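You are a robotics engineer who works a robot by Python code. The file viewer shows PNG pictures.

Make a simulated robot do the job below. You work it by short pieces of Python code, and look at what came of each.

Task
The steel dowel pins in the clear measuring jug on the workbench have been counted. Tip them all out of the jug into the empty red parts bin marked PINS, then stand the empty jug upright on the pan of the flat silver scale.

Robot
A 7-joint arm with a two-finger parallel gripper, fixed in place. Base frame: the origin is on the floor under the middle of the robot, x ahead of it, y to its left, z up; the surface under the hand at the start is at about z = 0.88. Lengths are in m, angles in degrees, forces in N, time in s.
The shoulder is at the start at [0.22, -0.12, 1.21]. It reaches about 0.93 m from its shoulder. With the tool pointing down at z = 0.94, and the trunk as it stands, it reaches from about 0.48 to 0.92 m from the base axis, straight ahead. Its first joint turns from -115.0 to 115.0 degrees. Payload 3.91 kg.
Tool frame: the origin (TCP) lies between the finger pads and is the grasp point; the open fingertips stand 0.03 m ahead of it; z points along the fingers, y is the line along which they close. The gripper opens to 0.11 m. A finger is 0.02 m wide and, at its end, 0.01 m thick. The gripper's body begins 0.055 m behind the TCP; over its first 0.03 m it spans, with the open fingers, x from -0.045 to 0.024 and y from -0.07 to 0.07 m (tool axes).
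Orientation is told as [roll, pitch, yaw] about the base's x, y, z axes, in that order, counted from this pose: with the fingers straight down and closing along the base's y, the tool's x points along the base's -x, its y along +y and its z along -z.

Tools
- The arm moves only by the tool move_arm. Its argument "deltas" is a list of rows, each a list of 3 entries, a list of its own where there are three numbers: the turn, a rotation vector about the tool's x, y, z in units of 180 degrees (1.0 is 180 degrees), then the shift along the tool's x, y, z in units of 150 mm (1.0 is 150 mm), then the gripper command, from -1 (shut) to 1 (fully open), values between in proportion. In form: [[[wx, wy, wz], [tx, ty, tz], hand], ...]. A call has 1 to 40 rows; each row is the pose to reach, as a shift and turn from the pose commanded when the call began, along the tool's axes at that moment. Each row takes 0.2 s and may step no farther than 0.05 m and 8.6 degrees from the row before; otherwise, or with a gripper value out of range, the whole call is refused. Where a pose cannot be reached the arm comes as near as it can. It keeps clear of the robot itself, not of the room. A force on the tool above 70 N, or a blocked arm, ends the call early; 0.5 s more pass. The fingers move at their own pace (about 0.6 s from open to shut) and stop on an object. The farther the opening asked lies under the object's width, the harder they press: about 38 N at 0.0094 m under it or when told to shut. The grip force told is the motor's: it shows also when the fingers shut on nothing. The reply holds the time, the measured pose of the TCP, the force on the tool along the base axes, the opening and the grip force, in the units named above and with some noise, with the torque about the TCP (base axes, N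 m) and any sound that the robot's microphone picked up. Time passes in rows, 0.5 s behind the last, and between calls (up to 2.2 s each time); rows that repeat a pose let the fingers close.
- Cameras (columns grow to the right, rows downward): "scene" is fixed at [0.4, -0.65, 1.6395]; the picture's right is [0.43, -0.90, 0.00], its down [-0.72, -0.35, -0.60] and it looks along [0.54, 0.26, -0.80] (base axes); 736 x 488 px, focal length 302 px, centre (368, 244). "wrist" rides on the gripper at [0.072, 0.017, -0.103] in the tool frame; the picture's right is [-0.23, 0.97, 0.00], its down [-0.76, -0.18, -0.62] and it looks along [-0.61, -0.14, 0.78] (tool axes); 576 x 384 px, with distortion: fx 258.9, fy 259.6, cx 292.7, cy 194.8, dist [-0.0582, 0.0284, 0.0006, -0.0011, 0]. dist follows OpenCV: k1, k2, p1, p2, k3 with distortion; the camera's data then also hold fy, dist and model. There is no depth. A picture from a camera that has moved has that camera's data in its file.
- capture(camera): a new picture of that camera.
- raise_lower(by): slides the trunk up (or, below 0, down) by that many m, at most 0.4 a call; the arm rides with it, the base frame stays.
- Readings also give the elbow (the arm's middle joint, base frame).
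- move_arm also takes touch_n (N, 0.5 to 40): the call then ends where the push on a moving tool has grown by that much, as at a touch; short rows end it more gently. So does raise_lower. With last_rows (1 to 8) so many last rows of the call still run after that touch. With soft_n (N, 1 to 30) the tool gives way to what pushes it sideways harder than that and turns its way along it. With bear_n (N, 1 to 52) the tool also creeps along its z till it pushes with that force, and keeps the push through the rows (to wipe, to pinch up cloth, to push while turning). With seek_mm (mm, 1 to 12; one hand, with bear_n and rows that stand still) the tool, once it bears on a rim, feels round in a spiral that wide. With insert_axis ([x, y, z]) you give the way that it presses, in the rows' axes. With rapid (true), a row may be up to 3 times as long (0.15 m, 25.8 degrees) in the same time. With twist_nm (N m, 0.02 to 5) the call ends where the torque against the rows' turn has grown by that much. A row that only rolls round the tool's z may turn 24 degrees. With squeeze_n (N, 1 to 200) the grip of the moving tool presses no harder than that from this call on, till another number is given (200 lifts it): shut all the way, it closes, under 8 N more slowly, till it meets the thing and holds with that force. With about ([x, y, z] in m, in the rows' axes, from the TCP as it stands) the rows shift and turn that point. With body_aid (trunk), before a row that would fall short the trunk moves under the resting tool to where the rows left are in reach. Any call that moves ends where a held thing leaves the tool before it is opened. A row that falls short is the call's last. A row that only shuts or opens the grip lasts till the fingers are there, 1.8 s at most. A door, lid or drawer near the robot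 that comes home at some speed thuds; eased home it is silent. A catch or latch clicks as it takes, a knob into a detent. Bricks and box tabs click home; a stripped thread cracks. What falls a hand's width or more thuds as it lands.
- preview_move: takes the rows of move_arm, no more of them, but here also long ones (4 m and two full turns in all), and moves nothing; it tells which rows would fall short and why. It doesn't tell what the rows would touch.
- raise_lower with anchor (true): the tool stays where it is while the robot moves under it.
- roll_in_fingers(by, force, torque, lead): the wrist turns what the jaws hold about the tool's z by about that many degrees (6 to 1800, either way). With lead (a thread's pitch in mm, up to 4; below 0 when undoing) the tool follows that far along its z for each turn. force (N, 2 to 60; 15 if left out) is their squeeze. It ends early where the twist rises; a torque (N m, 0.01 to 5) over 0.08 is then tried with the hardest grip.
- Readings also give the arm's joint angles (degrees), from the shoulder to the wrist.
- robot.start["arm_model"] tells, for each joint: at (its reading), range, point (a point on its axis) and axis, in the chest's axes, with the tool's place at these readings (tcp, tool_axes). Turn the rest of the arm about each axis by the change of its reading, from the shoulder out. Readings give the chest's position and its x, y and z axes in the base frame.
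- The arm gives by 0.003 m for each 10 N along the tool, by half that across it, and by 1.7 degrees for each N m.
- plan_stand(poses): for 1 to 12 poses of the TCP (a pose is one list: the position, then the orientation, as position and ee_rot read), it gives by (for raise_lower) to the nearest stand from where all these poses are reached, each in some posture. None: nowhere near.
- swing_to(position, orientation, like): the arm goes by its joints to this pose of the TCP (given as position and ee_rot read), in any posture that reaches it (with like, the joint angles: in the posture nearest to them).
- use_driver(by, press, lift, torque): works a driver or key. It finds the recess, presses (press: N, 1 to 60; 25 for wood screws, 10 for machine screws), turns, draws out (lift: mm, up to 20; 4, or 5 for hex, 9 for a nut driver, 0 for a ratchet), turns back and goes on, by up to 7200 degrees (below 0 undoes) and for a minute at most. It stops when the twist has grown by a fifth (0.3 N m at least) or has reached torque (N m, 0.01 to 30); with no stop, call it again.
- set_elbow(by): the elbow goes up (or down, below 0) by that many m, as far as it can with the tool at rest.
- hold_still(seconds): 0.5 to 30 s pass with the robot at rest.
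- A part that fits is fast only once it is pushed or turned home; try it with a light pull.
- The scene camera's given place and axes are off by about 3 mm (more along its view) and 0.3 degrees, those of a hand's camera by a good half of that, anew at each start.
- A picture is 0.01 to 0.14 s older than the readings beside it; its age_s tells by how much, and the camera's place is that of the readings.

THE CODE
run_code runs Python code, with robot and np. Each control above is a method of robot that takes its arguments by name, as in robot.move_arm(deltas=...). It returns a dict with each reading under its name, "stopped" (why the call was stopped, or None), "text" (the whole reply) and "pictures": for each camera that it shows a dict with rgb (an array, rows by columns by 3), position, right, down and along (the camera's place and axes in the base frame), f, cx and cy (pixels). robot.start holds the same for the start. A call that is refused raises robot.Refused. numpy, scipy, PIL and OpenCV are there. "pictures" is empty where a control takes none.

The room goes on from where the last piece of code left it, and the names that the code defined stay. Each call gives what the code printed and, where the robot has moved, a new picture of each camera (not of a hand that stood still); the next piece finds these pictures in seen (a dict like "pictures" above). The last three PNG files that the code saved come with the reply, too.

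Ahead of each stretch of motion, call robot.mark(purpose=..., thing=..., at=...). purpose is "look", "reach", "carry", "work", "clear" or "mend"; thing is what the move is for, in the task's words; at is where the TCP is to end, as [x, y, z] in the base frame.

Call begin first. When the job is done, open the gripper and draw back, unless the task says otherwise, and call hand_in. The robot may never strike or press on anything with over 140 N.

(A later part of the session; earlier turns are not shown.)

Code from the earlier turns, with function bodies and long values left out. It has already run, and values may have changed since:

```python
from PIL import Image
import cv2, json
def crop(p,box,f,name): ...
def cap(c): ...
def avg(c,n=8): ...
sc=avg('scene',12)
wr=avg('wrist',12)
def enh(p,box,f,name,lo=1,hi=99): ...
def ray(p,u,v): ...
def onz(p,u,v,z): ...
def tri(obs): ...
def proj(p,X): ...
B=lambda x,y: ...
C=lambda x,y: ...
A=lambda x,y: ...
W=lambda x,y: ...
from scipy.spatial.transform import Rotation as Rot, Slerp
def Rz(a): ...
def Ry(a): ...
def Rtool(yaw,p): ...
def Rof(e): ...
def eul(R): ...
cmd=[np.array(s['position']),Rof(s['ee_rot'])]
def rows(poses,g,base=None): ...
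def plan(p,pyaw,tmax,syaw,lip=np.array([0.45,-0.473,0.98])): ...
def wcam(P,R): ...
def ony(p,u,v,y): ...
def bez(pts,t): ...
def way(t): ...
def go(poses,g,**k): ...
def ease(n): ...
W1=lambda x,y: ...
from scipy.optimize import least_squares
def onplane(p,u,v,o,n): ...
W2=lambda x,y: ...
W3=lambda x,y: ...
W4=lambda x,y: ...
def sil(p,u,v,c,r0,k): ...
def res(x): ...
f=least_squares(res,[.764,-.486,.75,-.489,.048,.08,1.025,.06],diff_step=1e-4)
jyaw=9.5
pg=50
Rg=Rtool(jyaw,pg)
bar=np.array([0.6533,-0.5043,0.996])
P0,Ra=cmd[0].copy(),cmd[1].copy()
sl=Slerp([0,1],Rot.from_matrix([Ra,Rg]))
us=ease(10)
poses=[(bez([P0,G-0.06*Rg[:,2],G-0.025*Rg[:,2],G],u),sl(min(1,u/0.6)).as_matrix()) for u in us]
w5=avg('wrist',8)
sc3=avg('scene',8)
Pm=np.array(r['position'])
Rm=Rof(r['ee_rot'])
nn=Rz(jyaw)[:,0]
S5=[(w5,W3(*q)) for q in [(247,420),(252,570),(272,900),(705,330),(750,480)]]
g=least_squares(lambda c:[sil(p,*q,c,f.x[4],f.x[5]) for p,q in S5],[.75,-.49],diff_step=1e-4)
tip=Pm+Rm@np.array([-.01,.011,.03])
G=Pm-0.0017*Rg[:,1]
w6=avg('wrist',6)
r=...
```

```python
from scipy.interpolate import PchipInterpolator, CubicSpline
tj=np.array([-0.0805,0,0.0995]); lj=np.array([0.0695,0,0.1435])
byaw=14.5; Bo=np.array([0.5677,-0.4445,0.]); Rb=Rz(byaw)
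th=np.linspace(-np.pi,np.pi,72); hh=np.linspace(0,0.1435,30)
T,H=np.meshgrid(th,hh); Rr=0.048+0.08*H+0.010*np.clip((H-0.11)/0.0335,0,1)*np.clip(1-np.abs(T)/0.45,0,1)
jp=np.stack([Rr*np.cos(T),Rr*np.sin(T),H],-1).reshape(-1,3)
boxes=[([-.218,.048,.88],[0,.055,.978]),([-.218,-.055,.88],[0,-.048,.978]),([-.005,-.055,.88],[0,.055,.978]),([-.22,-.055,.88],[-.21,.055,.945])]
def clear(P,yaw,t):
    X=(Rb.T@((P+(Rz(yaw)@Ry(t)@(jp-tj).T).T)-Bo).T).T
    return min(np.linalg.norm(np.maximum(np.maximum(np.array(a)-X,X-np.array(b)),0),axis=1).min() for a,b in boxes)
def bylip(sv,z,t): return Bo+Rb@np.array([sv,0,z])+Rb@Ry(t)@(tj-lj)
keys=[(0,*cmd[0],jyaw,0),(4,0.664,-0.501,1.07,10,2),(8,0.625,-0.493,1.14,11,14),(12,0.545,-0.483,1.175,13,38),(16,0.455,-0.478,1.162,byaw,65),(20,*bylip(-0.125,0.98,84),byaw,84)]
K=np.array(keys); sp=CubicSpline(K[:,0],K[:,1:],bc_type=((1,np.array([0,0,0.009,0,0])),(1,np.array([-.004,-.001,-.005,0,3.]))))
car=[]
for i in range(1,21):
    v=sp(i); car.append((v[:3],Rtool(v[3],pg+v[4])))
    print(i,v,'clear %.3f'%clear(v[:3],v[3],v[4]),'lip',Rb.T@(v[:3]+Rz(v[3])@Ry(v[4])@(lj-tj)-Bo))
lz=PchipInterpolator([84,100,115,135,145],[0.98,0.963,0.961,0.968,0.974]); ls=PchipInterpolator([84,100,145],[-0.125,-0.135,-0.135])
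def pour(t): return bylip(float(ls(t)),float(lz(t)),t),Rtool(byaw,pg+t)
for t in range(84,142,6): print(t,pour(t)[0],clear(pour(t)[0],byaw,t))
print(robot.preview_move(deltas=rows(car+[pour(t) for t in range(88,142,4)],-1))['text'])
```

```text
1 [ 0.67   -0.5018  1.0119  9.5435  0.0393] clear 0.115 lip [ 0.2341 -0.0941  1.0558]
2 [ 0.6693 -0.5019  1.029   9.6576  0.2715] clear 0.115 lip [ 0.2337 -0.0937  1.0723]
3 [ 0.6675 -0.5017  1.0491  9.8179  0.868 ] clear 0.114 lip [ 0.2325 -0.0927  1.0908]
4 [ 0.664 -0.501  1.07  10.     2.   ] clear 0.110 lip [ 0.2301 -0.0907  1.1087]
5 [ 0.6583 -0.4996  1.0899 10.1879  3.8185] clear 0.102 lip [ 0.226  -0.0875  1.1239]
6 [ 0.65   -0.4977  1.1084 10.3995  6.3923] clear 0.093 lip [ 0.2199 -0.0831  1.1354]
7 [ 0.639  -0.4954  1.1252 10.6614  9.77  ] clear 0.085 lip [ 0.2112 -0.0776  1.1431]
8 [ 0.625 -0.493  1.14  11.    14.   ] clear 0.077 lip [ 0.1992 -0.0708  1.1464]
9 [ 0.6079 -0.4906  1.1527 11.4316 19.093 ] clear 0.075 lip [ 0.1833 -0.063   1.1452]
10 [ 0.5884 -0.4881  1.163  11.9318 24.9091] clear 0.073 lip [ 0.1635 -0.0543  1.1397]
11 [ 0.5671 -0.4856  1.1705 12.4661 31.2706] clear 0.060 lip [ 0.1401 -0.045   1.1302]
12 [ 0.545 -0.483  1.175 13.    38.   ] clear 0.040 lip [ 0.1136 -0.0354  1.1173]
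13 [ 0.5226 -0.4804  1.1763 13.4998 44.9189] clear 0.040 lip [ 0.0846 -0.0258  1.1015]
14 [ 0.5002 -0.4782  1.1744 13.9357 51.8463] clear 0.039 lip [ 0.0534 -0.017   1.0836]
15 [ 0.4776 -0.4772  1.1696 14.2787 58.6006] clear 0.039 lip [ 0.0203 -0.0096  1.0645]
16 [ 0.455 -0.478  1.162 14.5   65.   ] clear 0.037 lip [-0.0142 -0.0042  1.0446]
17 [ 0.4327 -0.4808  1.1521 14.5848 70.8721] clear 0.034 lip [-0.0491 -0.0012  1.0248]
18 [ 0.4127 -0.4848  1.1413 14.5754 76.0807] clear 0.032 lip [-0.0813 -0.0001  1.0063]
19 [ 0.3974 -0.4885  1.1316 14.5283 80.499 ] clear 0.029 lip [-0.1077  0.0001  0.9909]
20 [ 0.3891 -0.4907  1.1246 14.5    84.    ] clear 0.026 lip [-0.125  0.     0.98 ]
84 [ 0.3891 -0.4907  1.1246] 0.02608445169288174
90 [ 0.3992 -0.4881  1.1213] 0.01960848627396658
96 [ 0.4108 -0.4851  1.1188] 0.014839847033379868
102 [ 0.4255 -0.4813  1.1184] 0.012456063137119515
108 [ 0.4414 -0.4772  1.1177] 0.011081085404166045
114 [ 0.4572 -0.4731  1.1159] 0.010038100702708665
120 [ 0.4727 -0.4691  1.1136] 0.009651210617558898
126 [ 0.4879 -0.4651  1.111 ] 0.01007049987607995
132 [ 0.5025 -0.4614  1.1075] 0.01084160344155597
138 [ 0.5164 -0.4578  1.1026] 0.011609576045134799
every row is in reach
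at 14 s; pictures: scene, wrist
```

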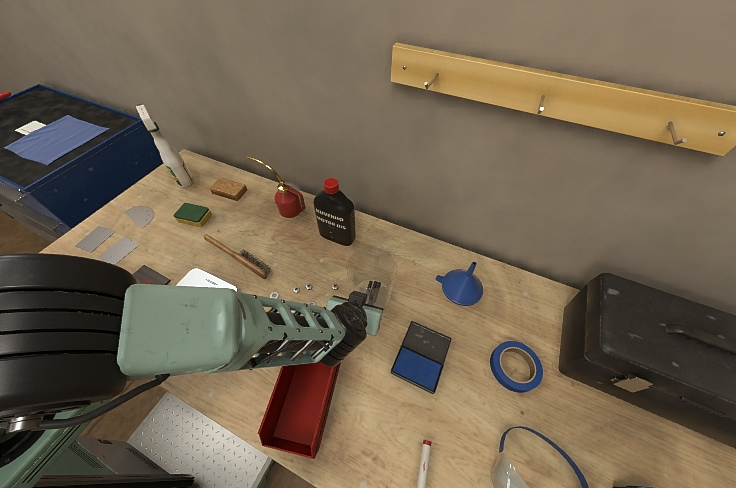

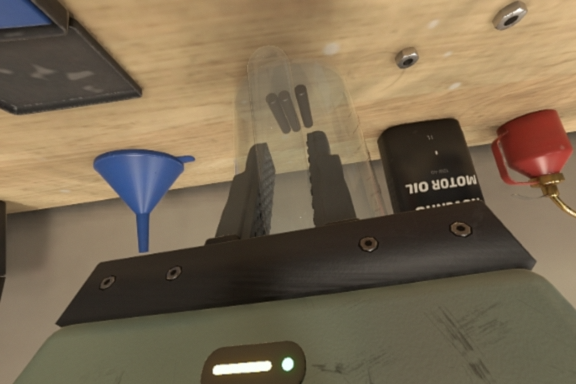

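```python
robot.mark(purpose='carry',thing='clear measuring jug with the pins, to the red parts bin',at=car[-1][0].tolist())
r=go(car,-1)
w8=avg('wrist',6); sc4=avg('scene',6)
enh(w8,(170,0,430,250),4,'a.png',1,99.8)
crop(sc4,(150,290,420,488),4,'b.png')
```

```text
time_s: 18.2
position: [0.3872, -0.4917, 1.1241]
ee_rot: [0.1, 43.3, 14.8]
force: [0.0, -0.1, -2.9]
torque: [0.03, -0.09, 0.0]
opening: 0.0217
gripper_force: 38.2
joint angles: [22.5, 33.2, -32.4, 114.2, -26.7, 58.2, -49.3]
elbow: [0.4303, -0.2289, 1.5096]
joints allow a turn about the tool's z of: [310.0, -140.0]
trunk travel left (down, up): [-0.785, 0.205]
chest position: [0.2216, -0.0022, 1.2096]
chest axes: [[1.0, 0.0, -0.0009], [0.0, 1.0, 0.001], [0.0009, -0.001, 1.0]]
at 18 s; pictures: scene, wrist, a.png, b.png
```

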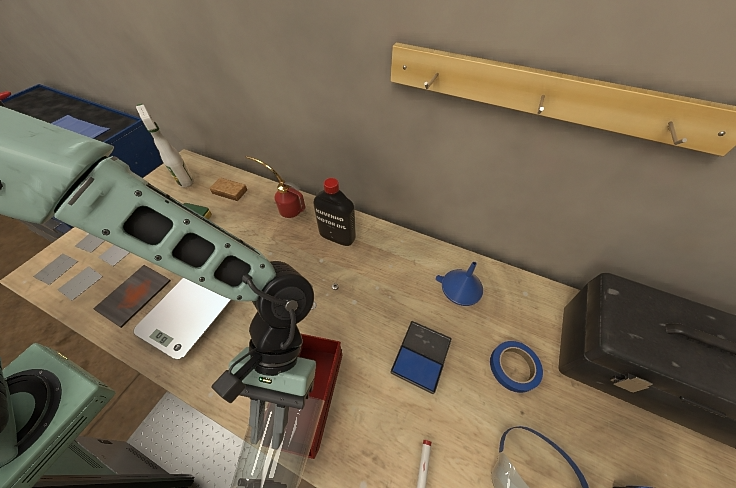

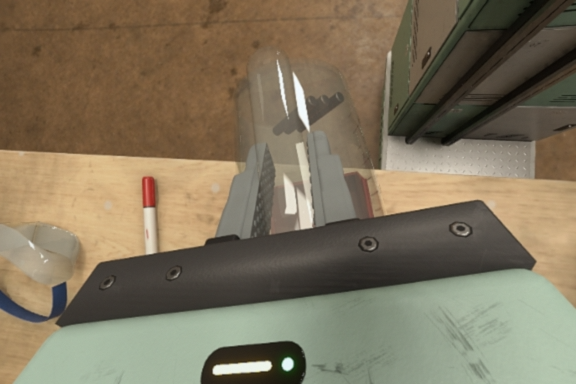

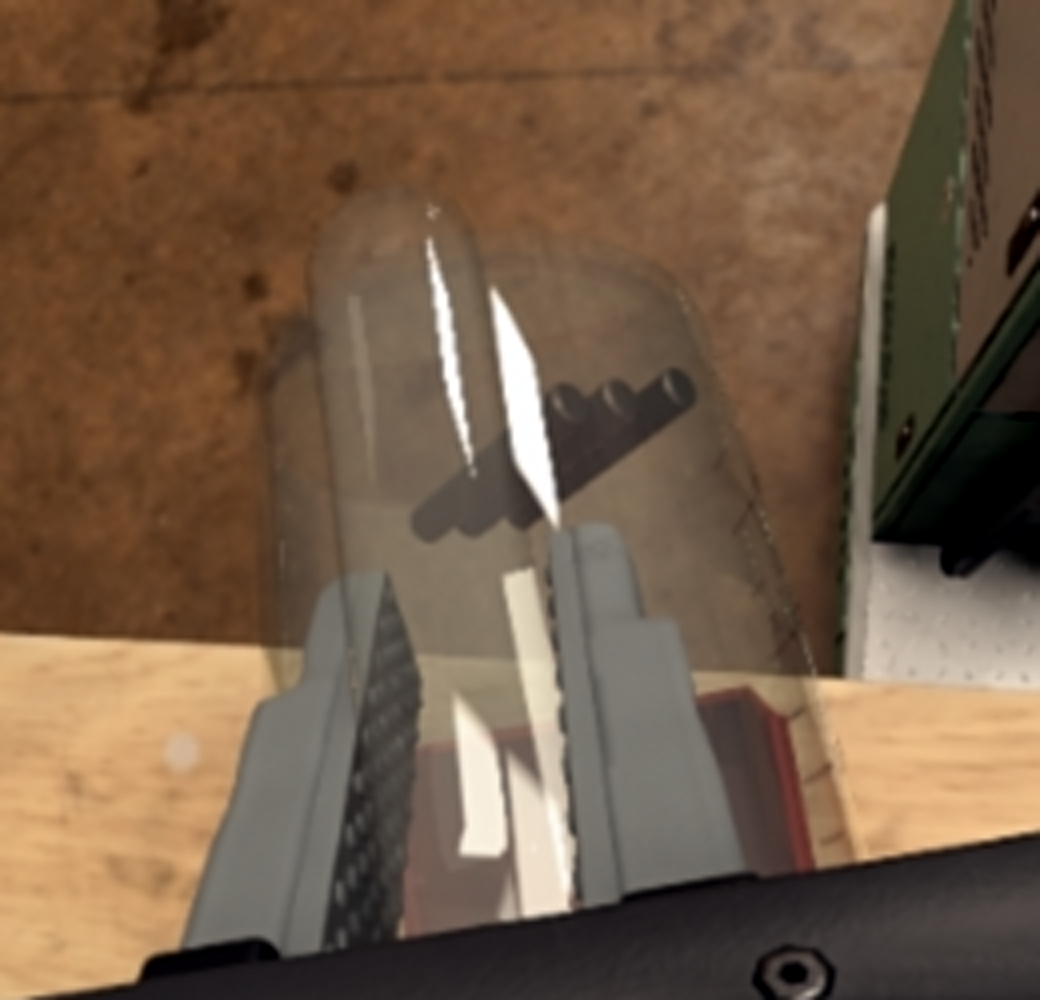

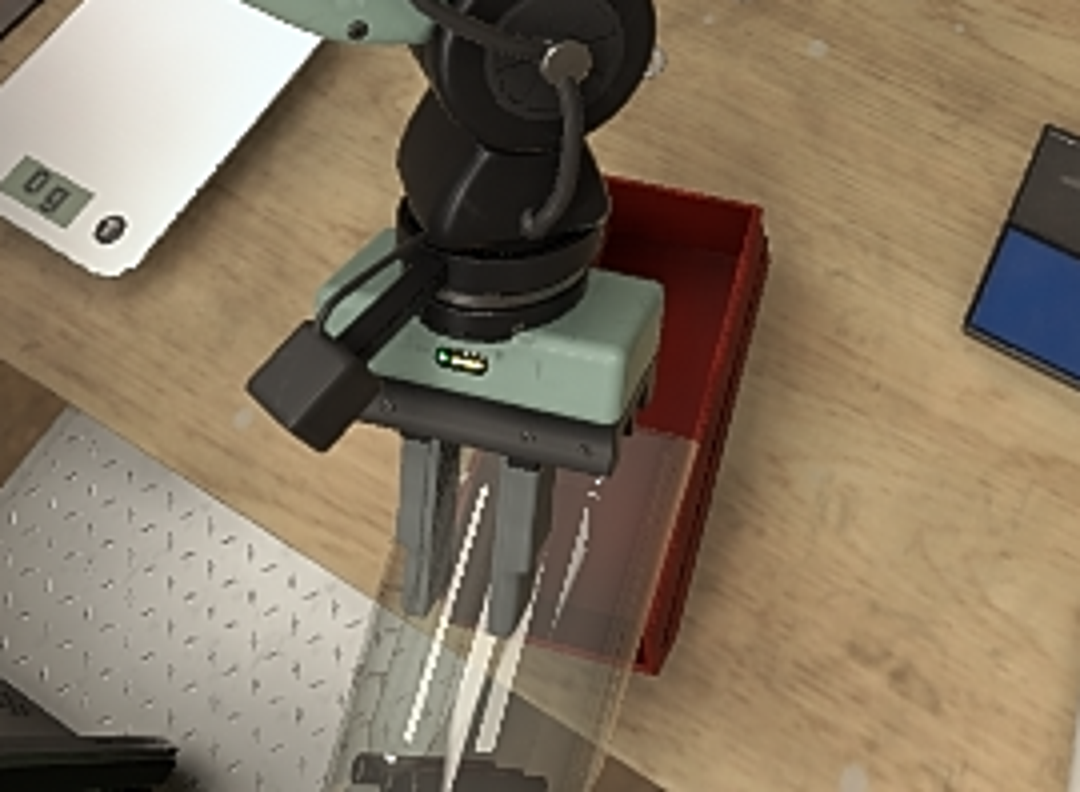

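```python
Pm=np.array(r['position']); Rm=Rof(r['ee_rot'])
Rtj=Rtool(0,pg).T
def jugpts(Pm,Rm,pts): return Pm+(Rm@Rtj@(np.atleast_2d(pts)-tj).T).T
print('lip',Rb.T@(jugpts(Pm,Rm,lj)[0]-Bo))
im=np.array(Image.open('b.png'))
for u,v in proj(sc4,jugpts(Pm,Rm,jp[-72:])): cv2.circle(im,(int((u-150+.5)*4),int((v-290+.5)*4)),2,(0,255,0),-1)
Image.fromarray(im).save('b.png')
print('bin front-left top (wrist)',Rb.T@(onz(w8,*W3(787,716),0.977)-Bo), Rb.T@(onz(w8,*W3(814,868),0.977)-Bo))
lz=PchipInterpolator([84,90,100,115,135,145],[0.98,0.968,0.964,0.963,0.969,0.974])
for t in range(84,130,4): print(t,clear(pour(t)[0],byaw,t))
```

```text
lip [-0.1254 -0.0001  0.9803]
bin front-left top (wrist) [-0.198   0.0555  0.977 ] [-0.1586  0.055   0.977 ]
84 0.02608445169288174
88 0.01898757260110597
92 0.016058127073082025
96 0.014759556678627979
100 0.01379947209225184
104 0.013119876170396987
108 0.012443912105871239
112 0.011795077627796581
116 0.011210228805561412
120 0.01098308651338157
124 0.01109652267451133
128 0.011404235890499699
at 18 s; pictures: b.png
```

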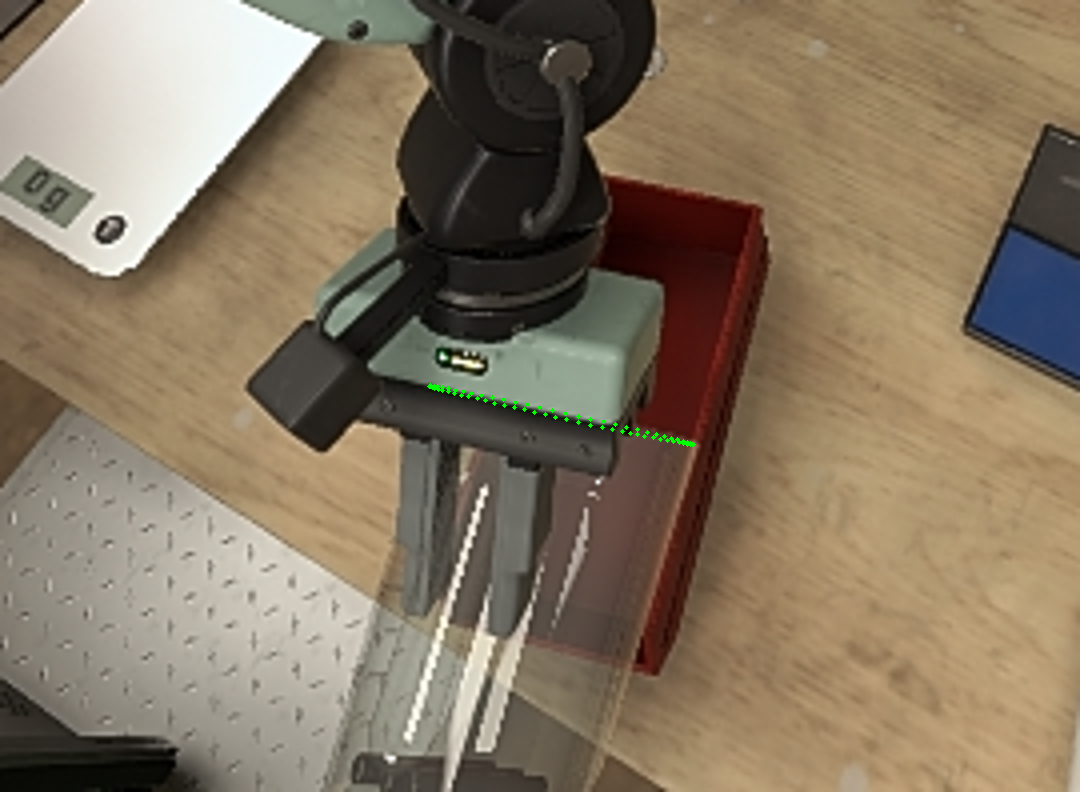

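```python
ts=[86,88,90,92,94,96,98.5,101,104,107,110,113,115.5,117]
robot.mark(purpose='work',thing='tip the steel dowel pins from the jug into the red parts bin',at=pour(ts[-1])[0].tolist())
r=go([pour(t) for t in ts],-1)
w9=avg('wrist',6); sc5=avg('scene',6)
enh(w9,(170,0,430,250),4,'a.png',1,99.8)
crop(sc5,(150,290,420,488),4,'b.png')
```

```text
time_s: 22.2
position: [0.4641, -0.4729, 1.1171]
ee_rot: [-0.6, 76.9, 14.1]
force: [0.8, -0.1, -1.2]
torque: [0.04, -0.1, 0.0]
opening: 0.0217
gripper_force: 38.4
joint angles: [11.2, 55.3, -34.0, 97.7, -32.0, 84.7, -40.9]
elbow: [0.5437, -0.2072, 1.4002]
joints allow a turn about the tool's z of: [280.0, -150.0]
trunk travel left (down, up): [-0.785, 0.205]
chest position: [0.2219, -0.0021, 1.2096]
chest axes: [[1.0, 0.0, -0.0011], [0.0, 1.0, 0.0009], [0.0011, -0.0009, 1.0]]
at 22 s; pictures: scene, wrist, a.png, b.png
```

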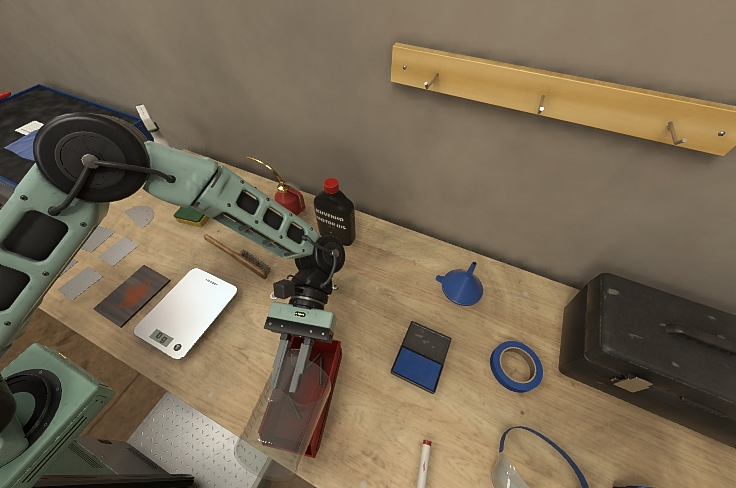

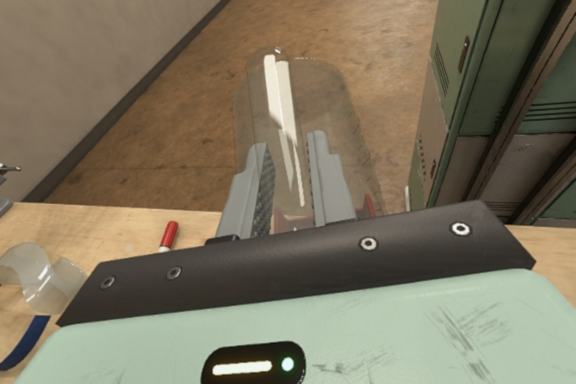

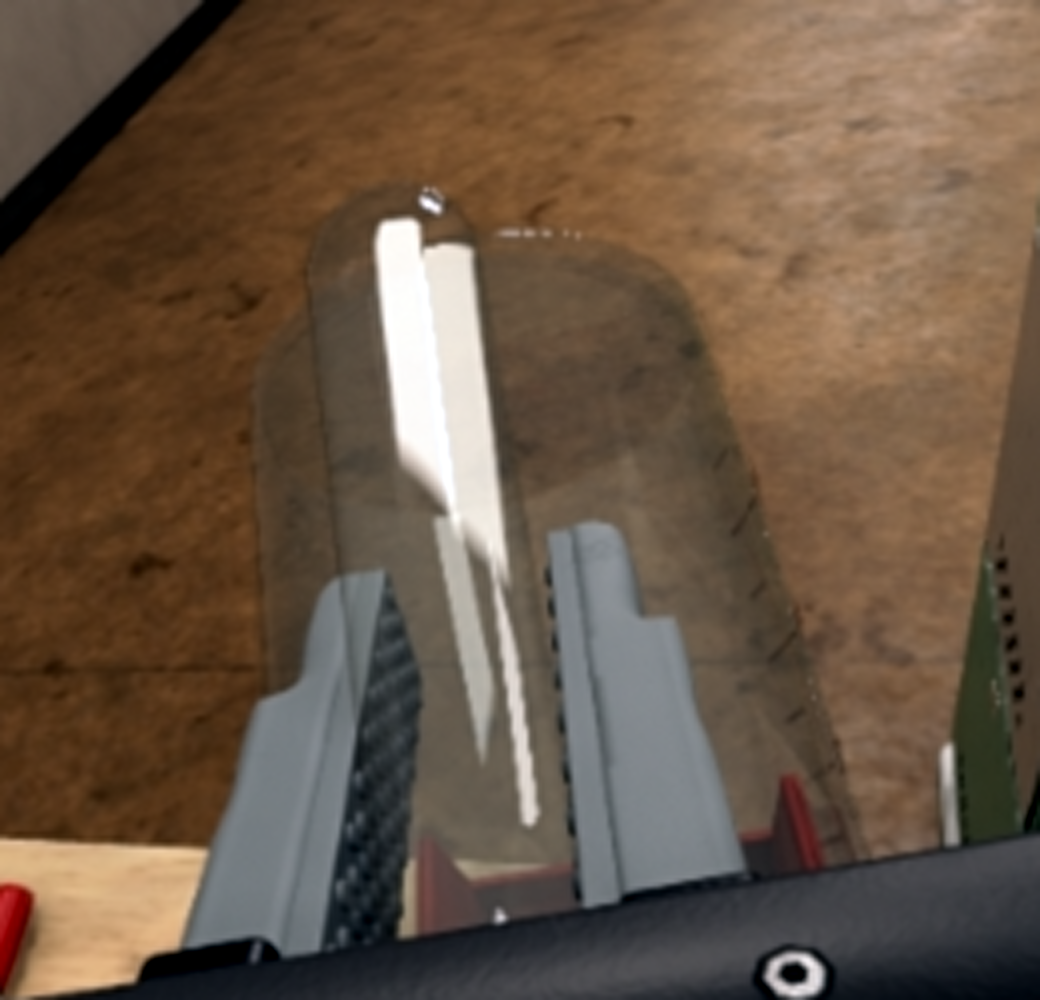

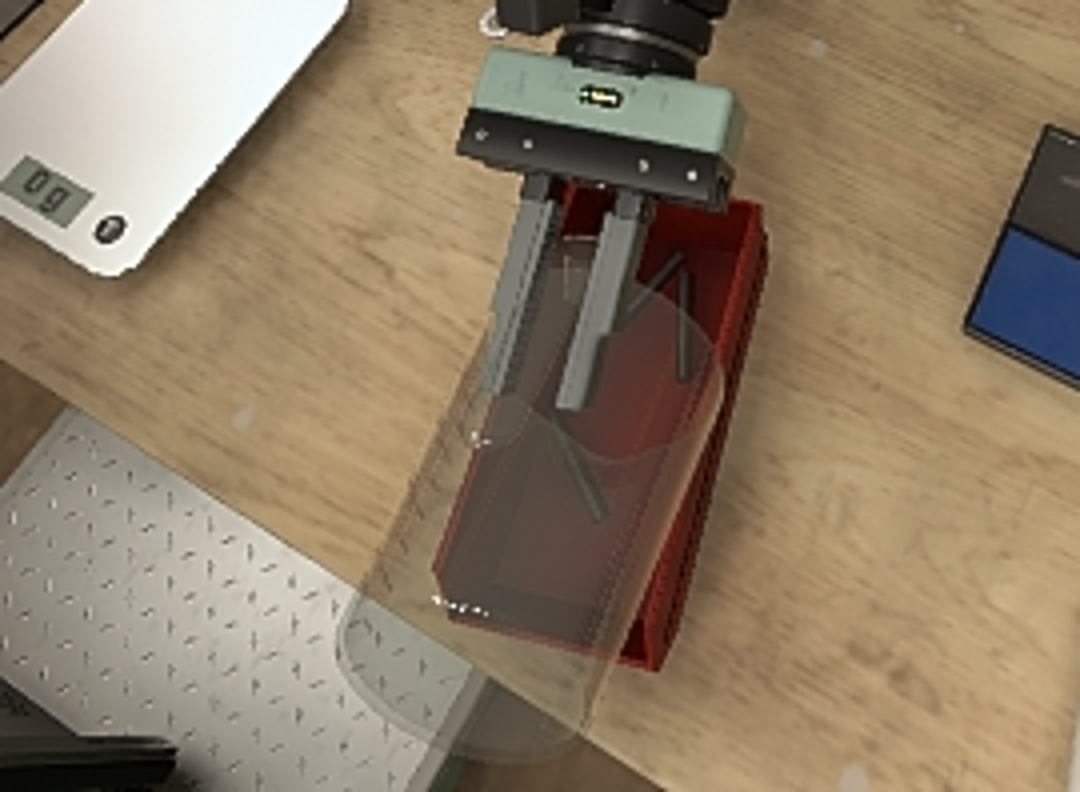

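```python
B5=lambda x,y:(150+x/4-.5,290+y/4-.5)
for a,b in [((553,417),(602,519)),((685,271),(683,381))]:
    for z in (0.891,0.985):
        p,q=onz(sc5,*B5(*a),z),onz(sc5,*B5(*b),z); print(z,np.linalg.norm(p-q),Rb.T@(p-Bo),Rb.T@(q-Bo))
S=np.array([0.52,-0.076,0.901]); syaw=80
E=S+Rz(syaw)@tj
keys=[(0,*cmd[0],byaw,117),(4,0.458,-0.466,1.158,17,98),(8,0.462,-0.415,1.18,29,70),(12,0.48,-0.325,1.16,48,42),(16,0.497,-0.225,1.105,67,17),(20,E[0]-.001,E[1]-.009,1.048,78.5,2),(23,E[0],E[1],E[2]+0.014,syaw,0)]
K=np.array(keys); sp=CubicSpline(K[:,0],K[:,1:],bc_type=((1,np.array([0,0,0.007,0,-2.5])),(1,np.array([0,0,-.007,0,0.]))))
car2=[]; prev=cmd
for i in range(1,24):
    v=sp(i); car2.append((v[:3],Rtool(v[3],pg+v[4])))
    print(i,v,'clear %.3f'%clear(v[:3],v[3],v[4]),'low %.3f'%jugpts(*car2[-1],jp)[:,2].min(),'minx %.3f'%jugpts(*car2[-1],jp)[:,0].min(),'step %.1f'%np.degrees(Rot.from_matrix(prev[1].T@car2[-1][1]).magnitude())); prev=car2[-1]
Re=Rtool(syaw,pg)
print(robot.preview_move(deltas=rows(car2+[(E-[0,0,.008],Re),(E-0.12*Re[:,2],Re)],-1))['text'])
```

```text
0.891 0.060835048856514404 [-0.1135  0.0473  0.891 ] [-0.1562  0.0039  0.891 ]
0.985 0.053195109521160654 [-0.1261  0.0216  0.985 ] [-0.1634 -0.0163  0.985 ]
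0.891 0.06174788830097615 [-0.0218 -0.0031  0.891 ] [-0.0813 -0.0194  0.891 ]
0.985 0.053993310478275165 [-0.0459 -0.0224  0.985 ] [-0.098  -0.0367  0.985 ]
1 [  0.4641  -0.4714   1.1252  14.5741 113.8225] clear 0.017 low 0.971 minx 0.322 step 3.2
2 [  0.4622  -0.4715   1.1359  14.906  109.4434] clear 0.025 low 0.981 minx 0.326 step 4.4
3 [  0.4599  -0.4701   1.1472  15.6599 104.0926] clear 0.034 low 0.992 minx 0.331 step 5.4
4 [ 0.458 -0.466  1.158 17.    98.   ] clear 0.041 low 1.004 minx 0.338 step 6.2
5 [ 0.4573 -0.4582  1.167  19.0513 91.383 ] clear 0.047 low 1.017 minx 0.346 step 6.9
6 [ 0.4577 -0.4469  1.1738 21.7823 84.408 ] clear 0.053 low 1.030 minx 0.355 step 7.5
7 [ 0.4593 -0.4323  1.1782 25.1221 77.2291] clear 0.055 low 1.031 minx 0.365 step 7.9
8 [ 0.462 -0.415  1.18  29.    70.   ] clear 0.047 low 1.025 minx 0.377 step 8.2
9 [ 0.4657 -0.3953  1.1791 33.3378 62.8487] clear 0.042 low 1.019 minx 0.390 step 8.4
10 [ 0.4701 -0.3735  1.1755 38.0274 55.7994] clear 0.042 low 1.013 minx 0.405 step 8.5
11 [ 0.475  -0.3499  1.1691 42.9533 48.8505] clear 0.049 low 1.007 minx 0.419 step 8.5
12 [ 0.48  -0.325  1.16  48.    42.   ] clear 0.064 low 1.000 minx 0.433 step 8.5
13 [ 0.4848 -0.2991  1.1484 53.0507 35.269 ] clear 0.085 low 0.993 minx 0.445 step 8.4
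14 [ 0.4894 -0.2732  1.1348 57.9832 28.7692] clear 0.110 low 0.986 minx 0.455 step 8.2
15 [ 0.4935 -0.2481  1.1201 62.6742 22.6347] clear 0.139 low 0.979 minx 0.463 step 7.7
16 [ 0.497 -0.225  1.105 67.    17.   ] clear 0.168 low 0.972 minx 0.468 step 7.1
17 [ 0.4999 -0.2047  1.0902 70.8423 11.997 ] clear 0.197 low 0.966 minx 0.469 step 6.3
18 [ 0.5022 -0.1875  1.0758 74.1022  7.7489] clear 0.222 low 0.960 minx 0.466 step 5.4
19 [ 0.5039 -0.174   1.0617 76.686   4.3763] clear 0.242 low 0.953 minx 0.464 step 4.2
20 [ 0.505  -0.1643  1.048  78.5     2.    ] clear 0.255 low 0.944 minx 0.462 step 3.0
21 [ 0.5057 -0.1585  1.0349 79.5101  0.6647] clear 0.261 low 0.934 minx 0.461 step 1.7
22 [ 0.506  -0.1559  1.0233 79.9217  0.1101] clear 0.263 low 0.924 minx 0.461 step 0.7
23 [ 0.506  -0.1553  1.0145 80.     -0.    ] clear 0.263 low 0.915 minx 0.461 step 0.1
every row is in reach
at 22 s; pictures: scene, wrist
```

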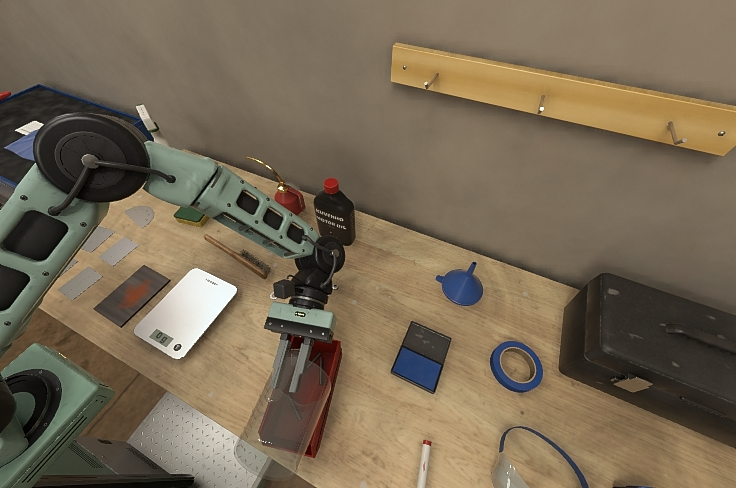

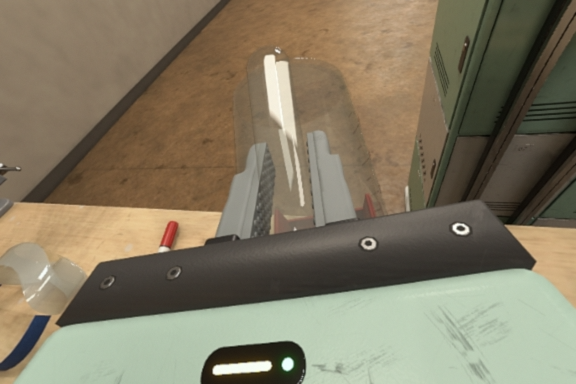

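```python
car2=[(sp(u)[:3],Rtool(sp(u)[3],pg+sp(u)[4])) for u in np.linspace(0,23,25)[1:]]
robot.mark(purpose='carry',thing='empty jug, onto the pan of the flat silver scale',at=E.tolist())
r=go(car2,-1)
w10=avg('wrist',6); sc6=avg('scene',6)
enh(w10,(140,0,460,250),3,'a.png',1,99.8)
crop(sc6,(100,220,370,470),4,'b.png')
```

```text
time_s: 27.5
position: [0.5027, -0.1557, 1.0136]
ee_rot: [0.0, -40.1, 80.0]
force: [0.3, -0.1, -1.2]
torque: [-0.14, 0.02, 0.01]
opening: 0.0217
gripper_force: 37.9
joint angles: [35.0, 33.7, 2.8, 141.8, 61.8, 40.6, -172.8]
elbow: [0.4181, -0.2557, 1.5057]
joints allow a turn about the tool's z of: [360.0, -130.0]
trunk travel left (down, up): [-0.785, 0.205]
chest position: [0.2217, -0.002, 1.2091]
chest axes: [[1.0, 0.0, -0.0009], [0.0, 1.0, 0.0009], [0.0009, -0.0009, 1.0]]
at 27 s; pictures: scene, wrist, a.png, b.png
```

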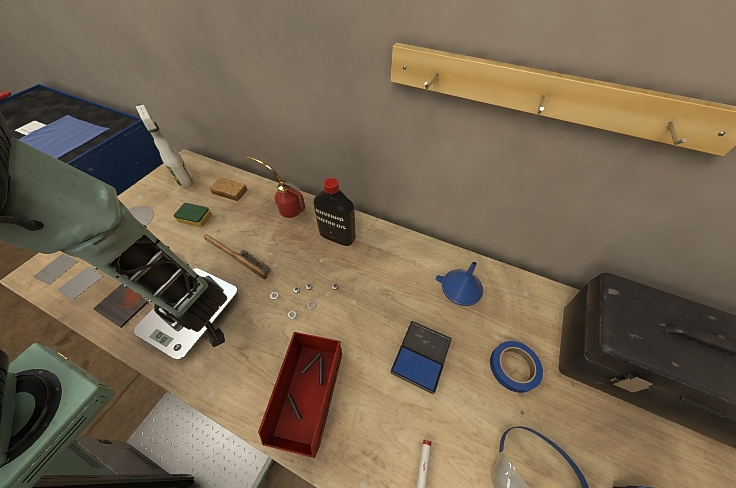

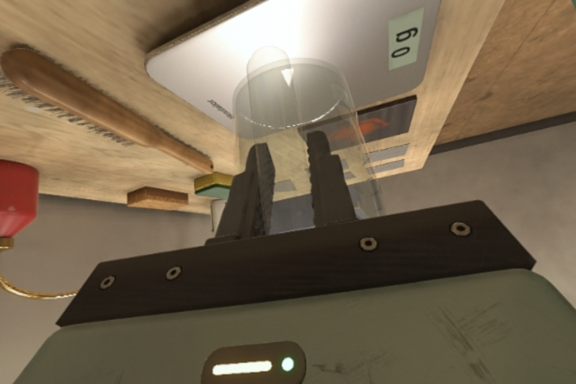

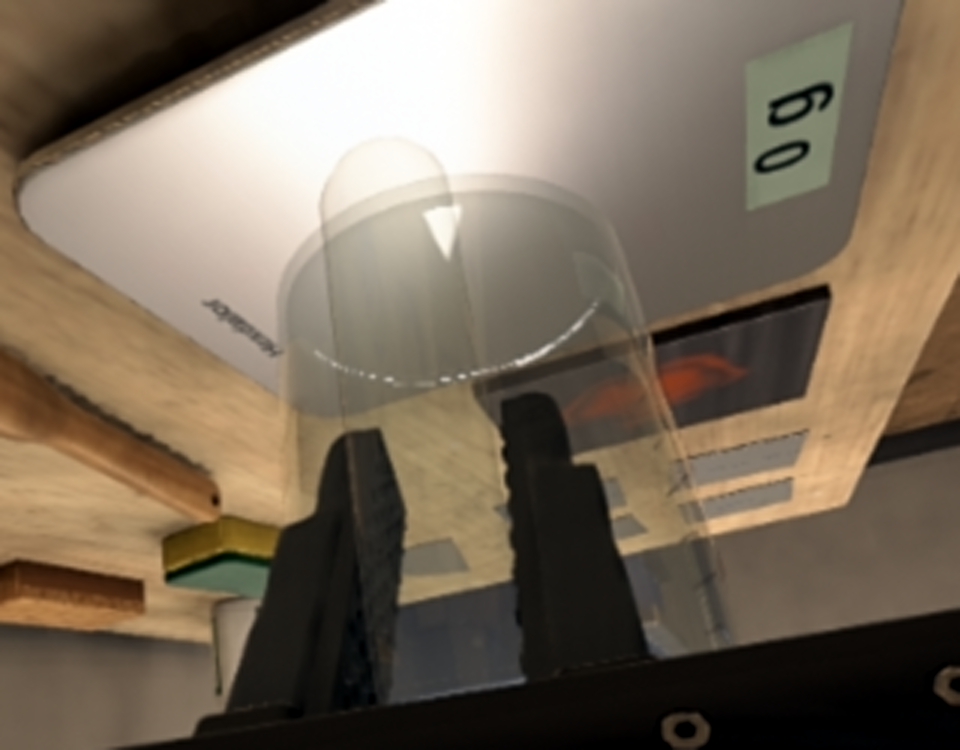

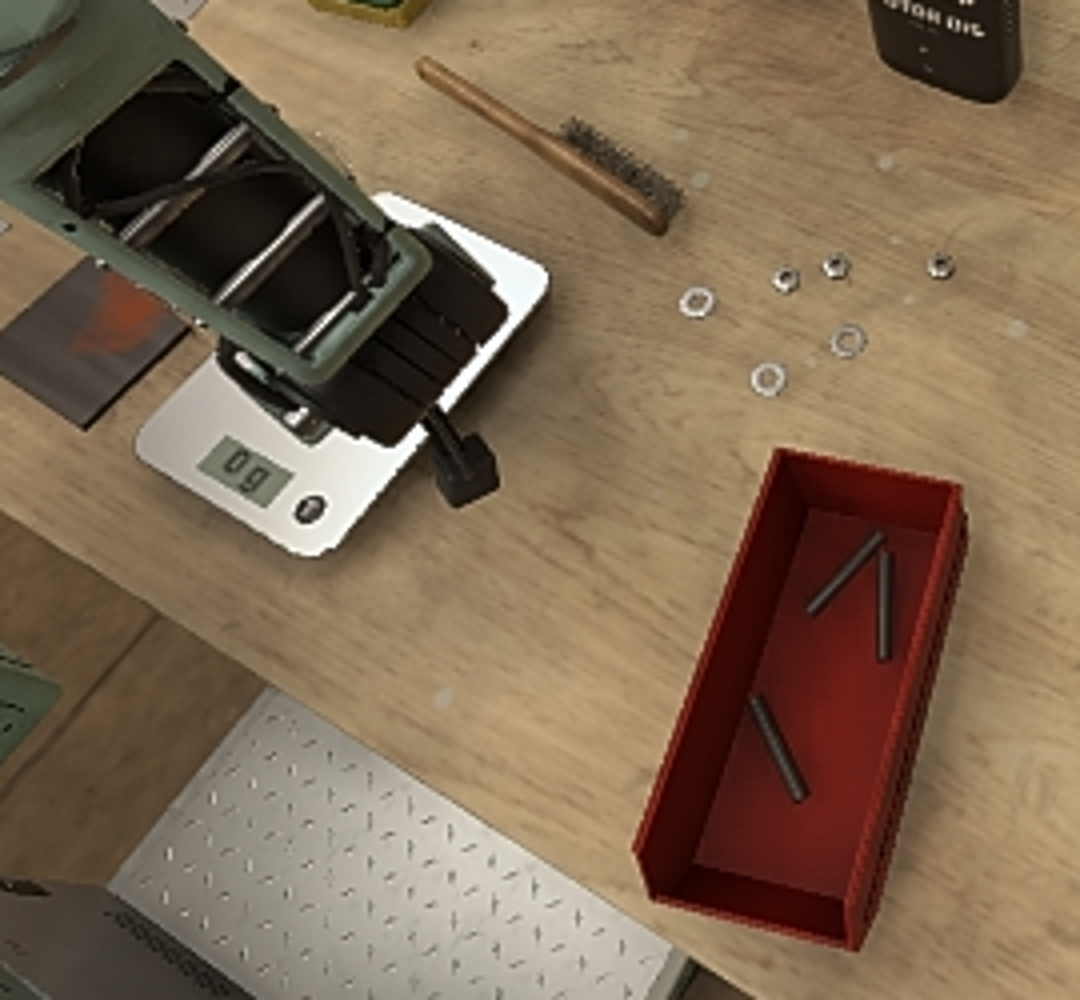

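```python
W10=lambda x,y:(140+x/3-.5,y/3-.5)
X,e=tri([(wr,*C(770,159)),(w10,*W10(243,329))]); print('logo',X,e)
print('disp',tri([(sc,*B(165,392)),(w10,*W10(793,125))]))
P0=cmd[0].copy()
robot.mark(purpose='carry',thing='empty jug, onto the pan of the flat silver scale',at=E.tolist())
r=go([(P0-[0,0,d],Re) for d in (0.004,0.008,0.0105,0.0125,0.0145,0.0165,0.0185,0.020)],-1,touch_n=1.5)
w11=avg('wrist',4); enh(w11,(140,0,460,250),3,'a.png',1,99.8)
```

```text
logo [ 0.594  -0.0728  0.8991] [0.0006419094323378974, 0.0006419094323377977]
disp (array([ 0.4166, -0.0616,  0.8878]), [0.0011316253910994643, 0.0011316253910995677])
time_s: 29.8
position: [0.5048, -0.1568, 0.995]
ee_rot: [-0.1, -40.1, 80.0]
force: [-0.2, -0.8, -1.3]
torque: [-0.1, -0.01, -0.02]
opening: 0.0217
gripper_force: 38.0
joint angles: [42.4, 37.9, 10.9, 141.1, 60.7, 34.8, -173.1]
elbow: [0.4176, -0.2937, 1.4895]
joints allow a turn about the tool's z of: [360.0, -130.0]
trunk travel left (down, up): [-0.785, 0.205]
chest position: [0.2216, -0.002, 1.2098]
chest axes: [[1.0, 0.0, -0.0009], [0.0, 1.0, 0.0008], [0.0009, -0.0008, 1.0]]
stopped in row 8: the force on the tool changed by as much as was asked; the commanded pose now lies on the row's line, as far along as the tool got
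at 30 s; pictures: scene, wrist, a.png
```

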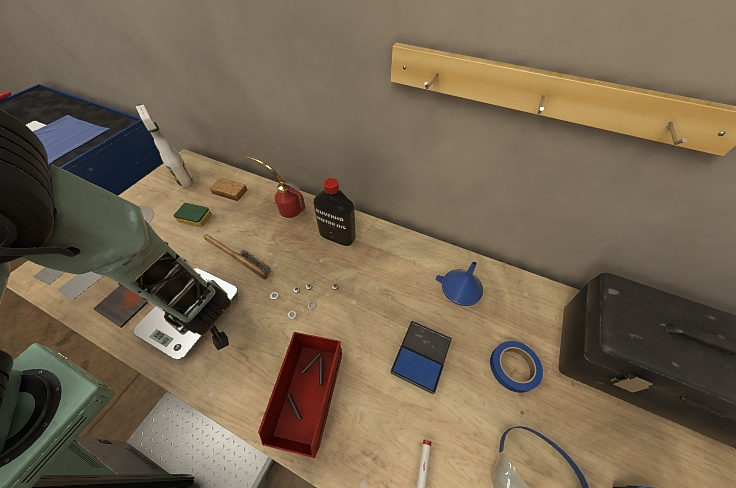

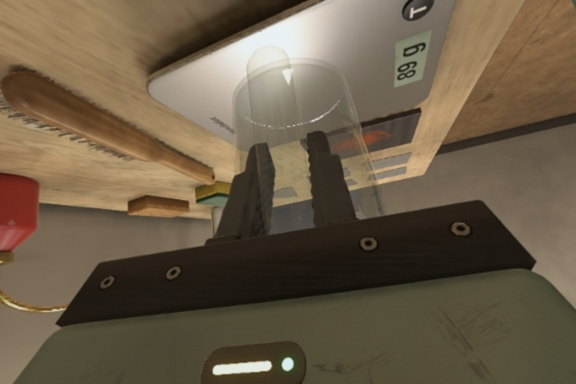

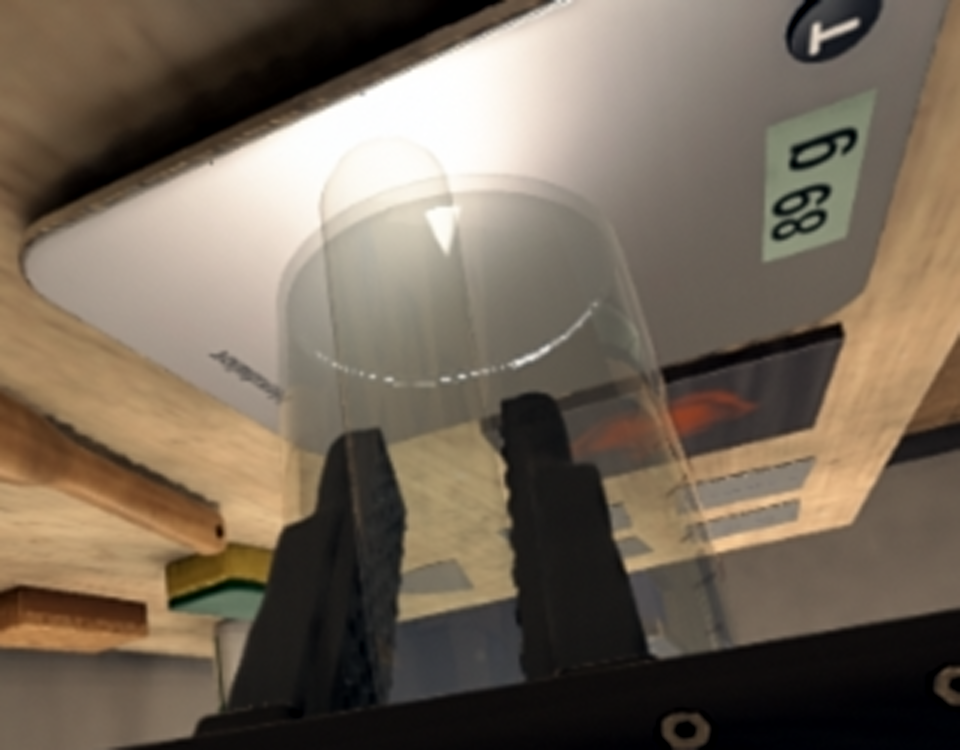

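```python
P0,Ra=cmd[0].copy(),cmd[1].copy()
End=P0-0.14*Ra[:,2]
robot.mark(purpose='clear',thing='empty jug on the scale',at=End.tolist())
us=ease(7)
r=go([(P0,Ra)]+[(P0+(End-P0)*u,Ra) for u in us],[0.1]+list(0.1+0.9*us))
w12=avg('wrist',6); sc7=avg('scene',6)
crop(w12,(0,0,576,384),2,'a.png')
crop(sc7,(100,200,370,470),4,'b.png')
d=np.abs(sc7['rgb']-sc['rgb']).max(2); Image.fromarray(np.clip(d*4,0,255).astype(np.uint8)).resize((1104,732)).save('c.png')
```

```text
time_s: 32.9
position: [0.4884, -0.2474, 1.1015]
ee_rot: [0.0, -40.0, 80.2]
force: [0.0, 0.3, 0.3]
torque: [-0.03, 0.0, -0.02]
opening: 0.1096
gripper_force: 0.2
joint angles: [52.9, 21.9, 7.7, 133.2, 35.5, 56.1, -153.6]
elbow: [0.3318, -0.2573, 1.5502]
joints allow a turn about the tool's z of: [360.0, -20.0]
trunk travel left (down, up): [-0.785, 0.205]
chest position: [0.2215, -0.0021, 1.2098]
chest axes: [[1.0, 0.0, -0.0007], [0.0, 1.0, 0.0009], [0.0007, -0.0009, 1.0]]
at 33 s; pictures: scene, wrist, a.png, b.png, c.png
```

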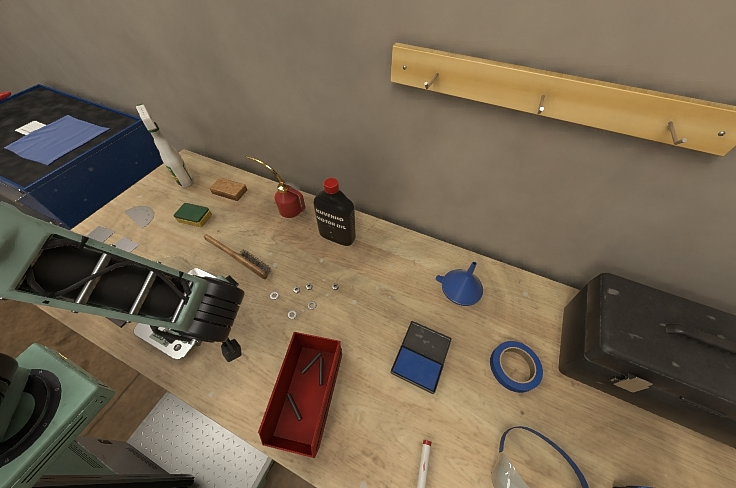

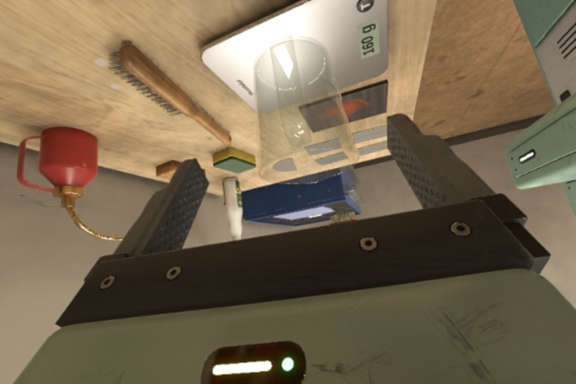

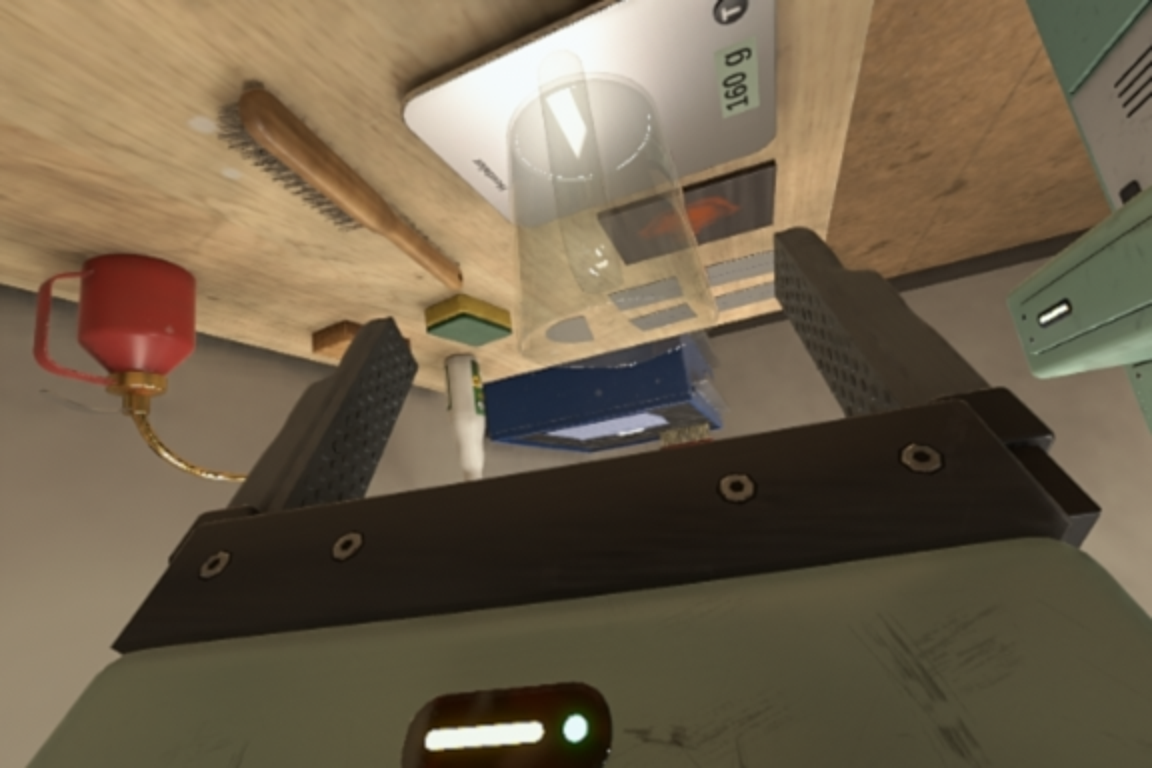

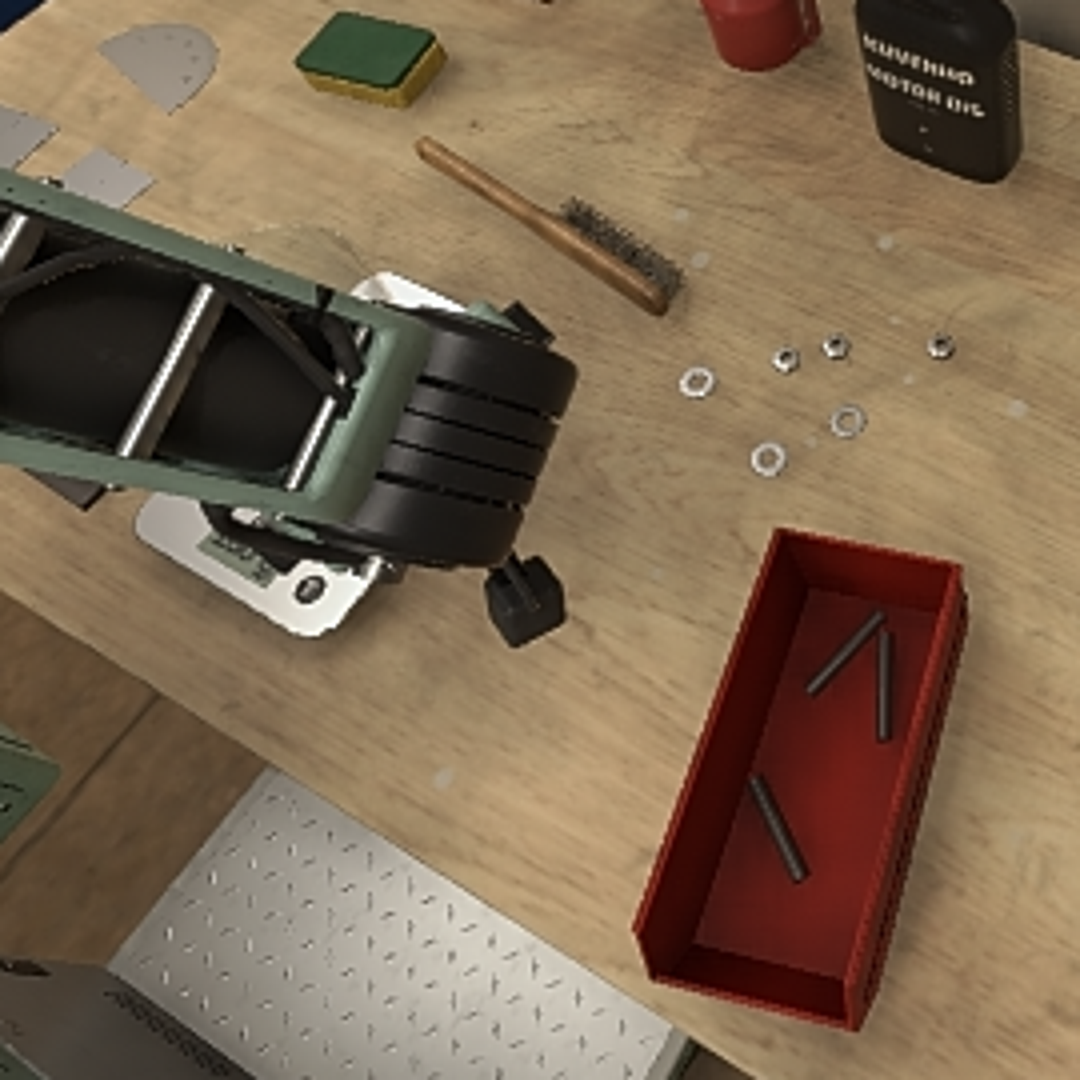

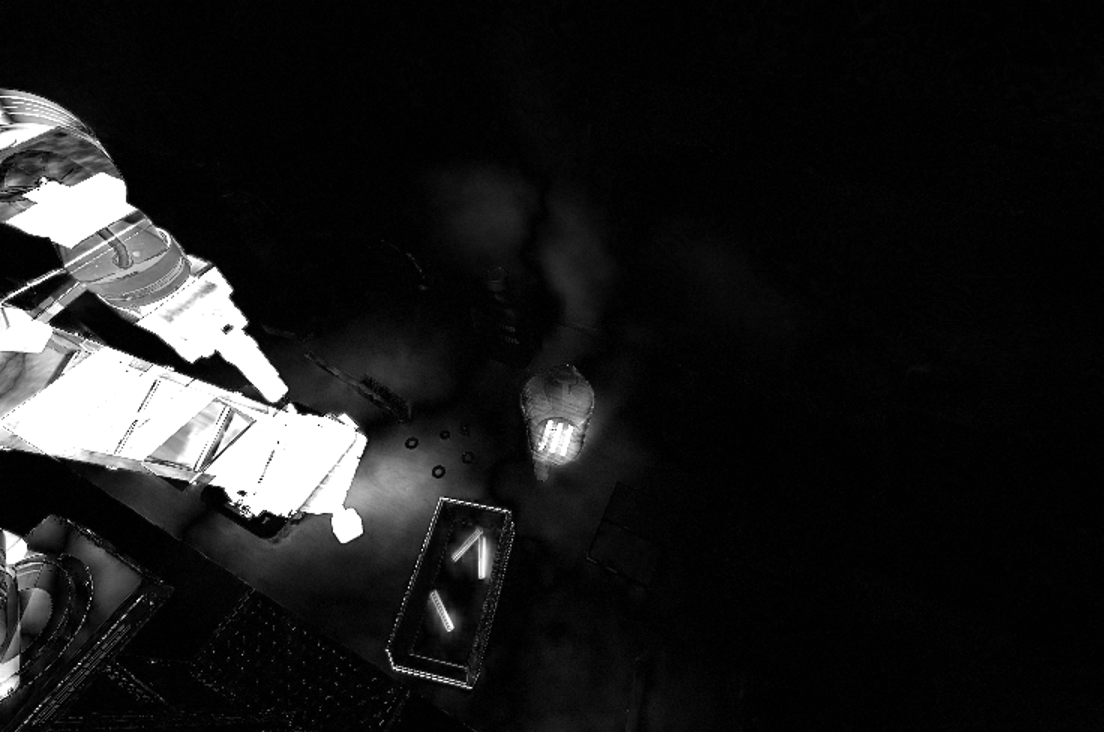

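Request:
hand_in()

```text
Handed in.
```

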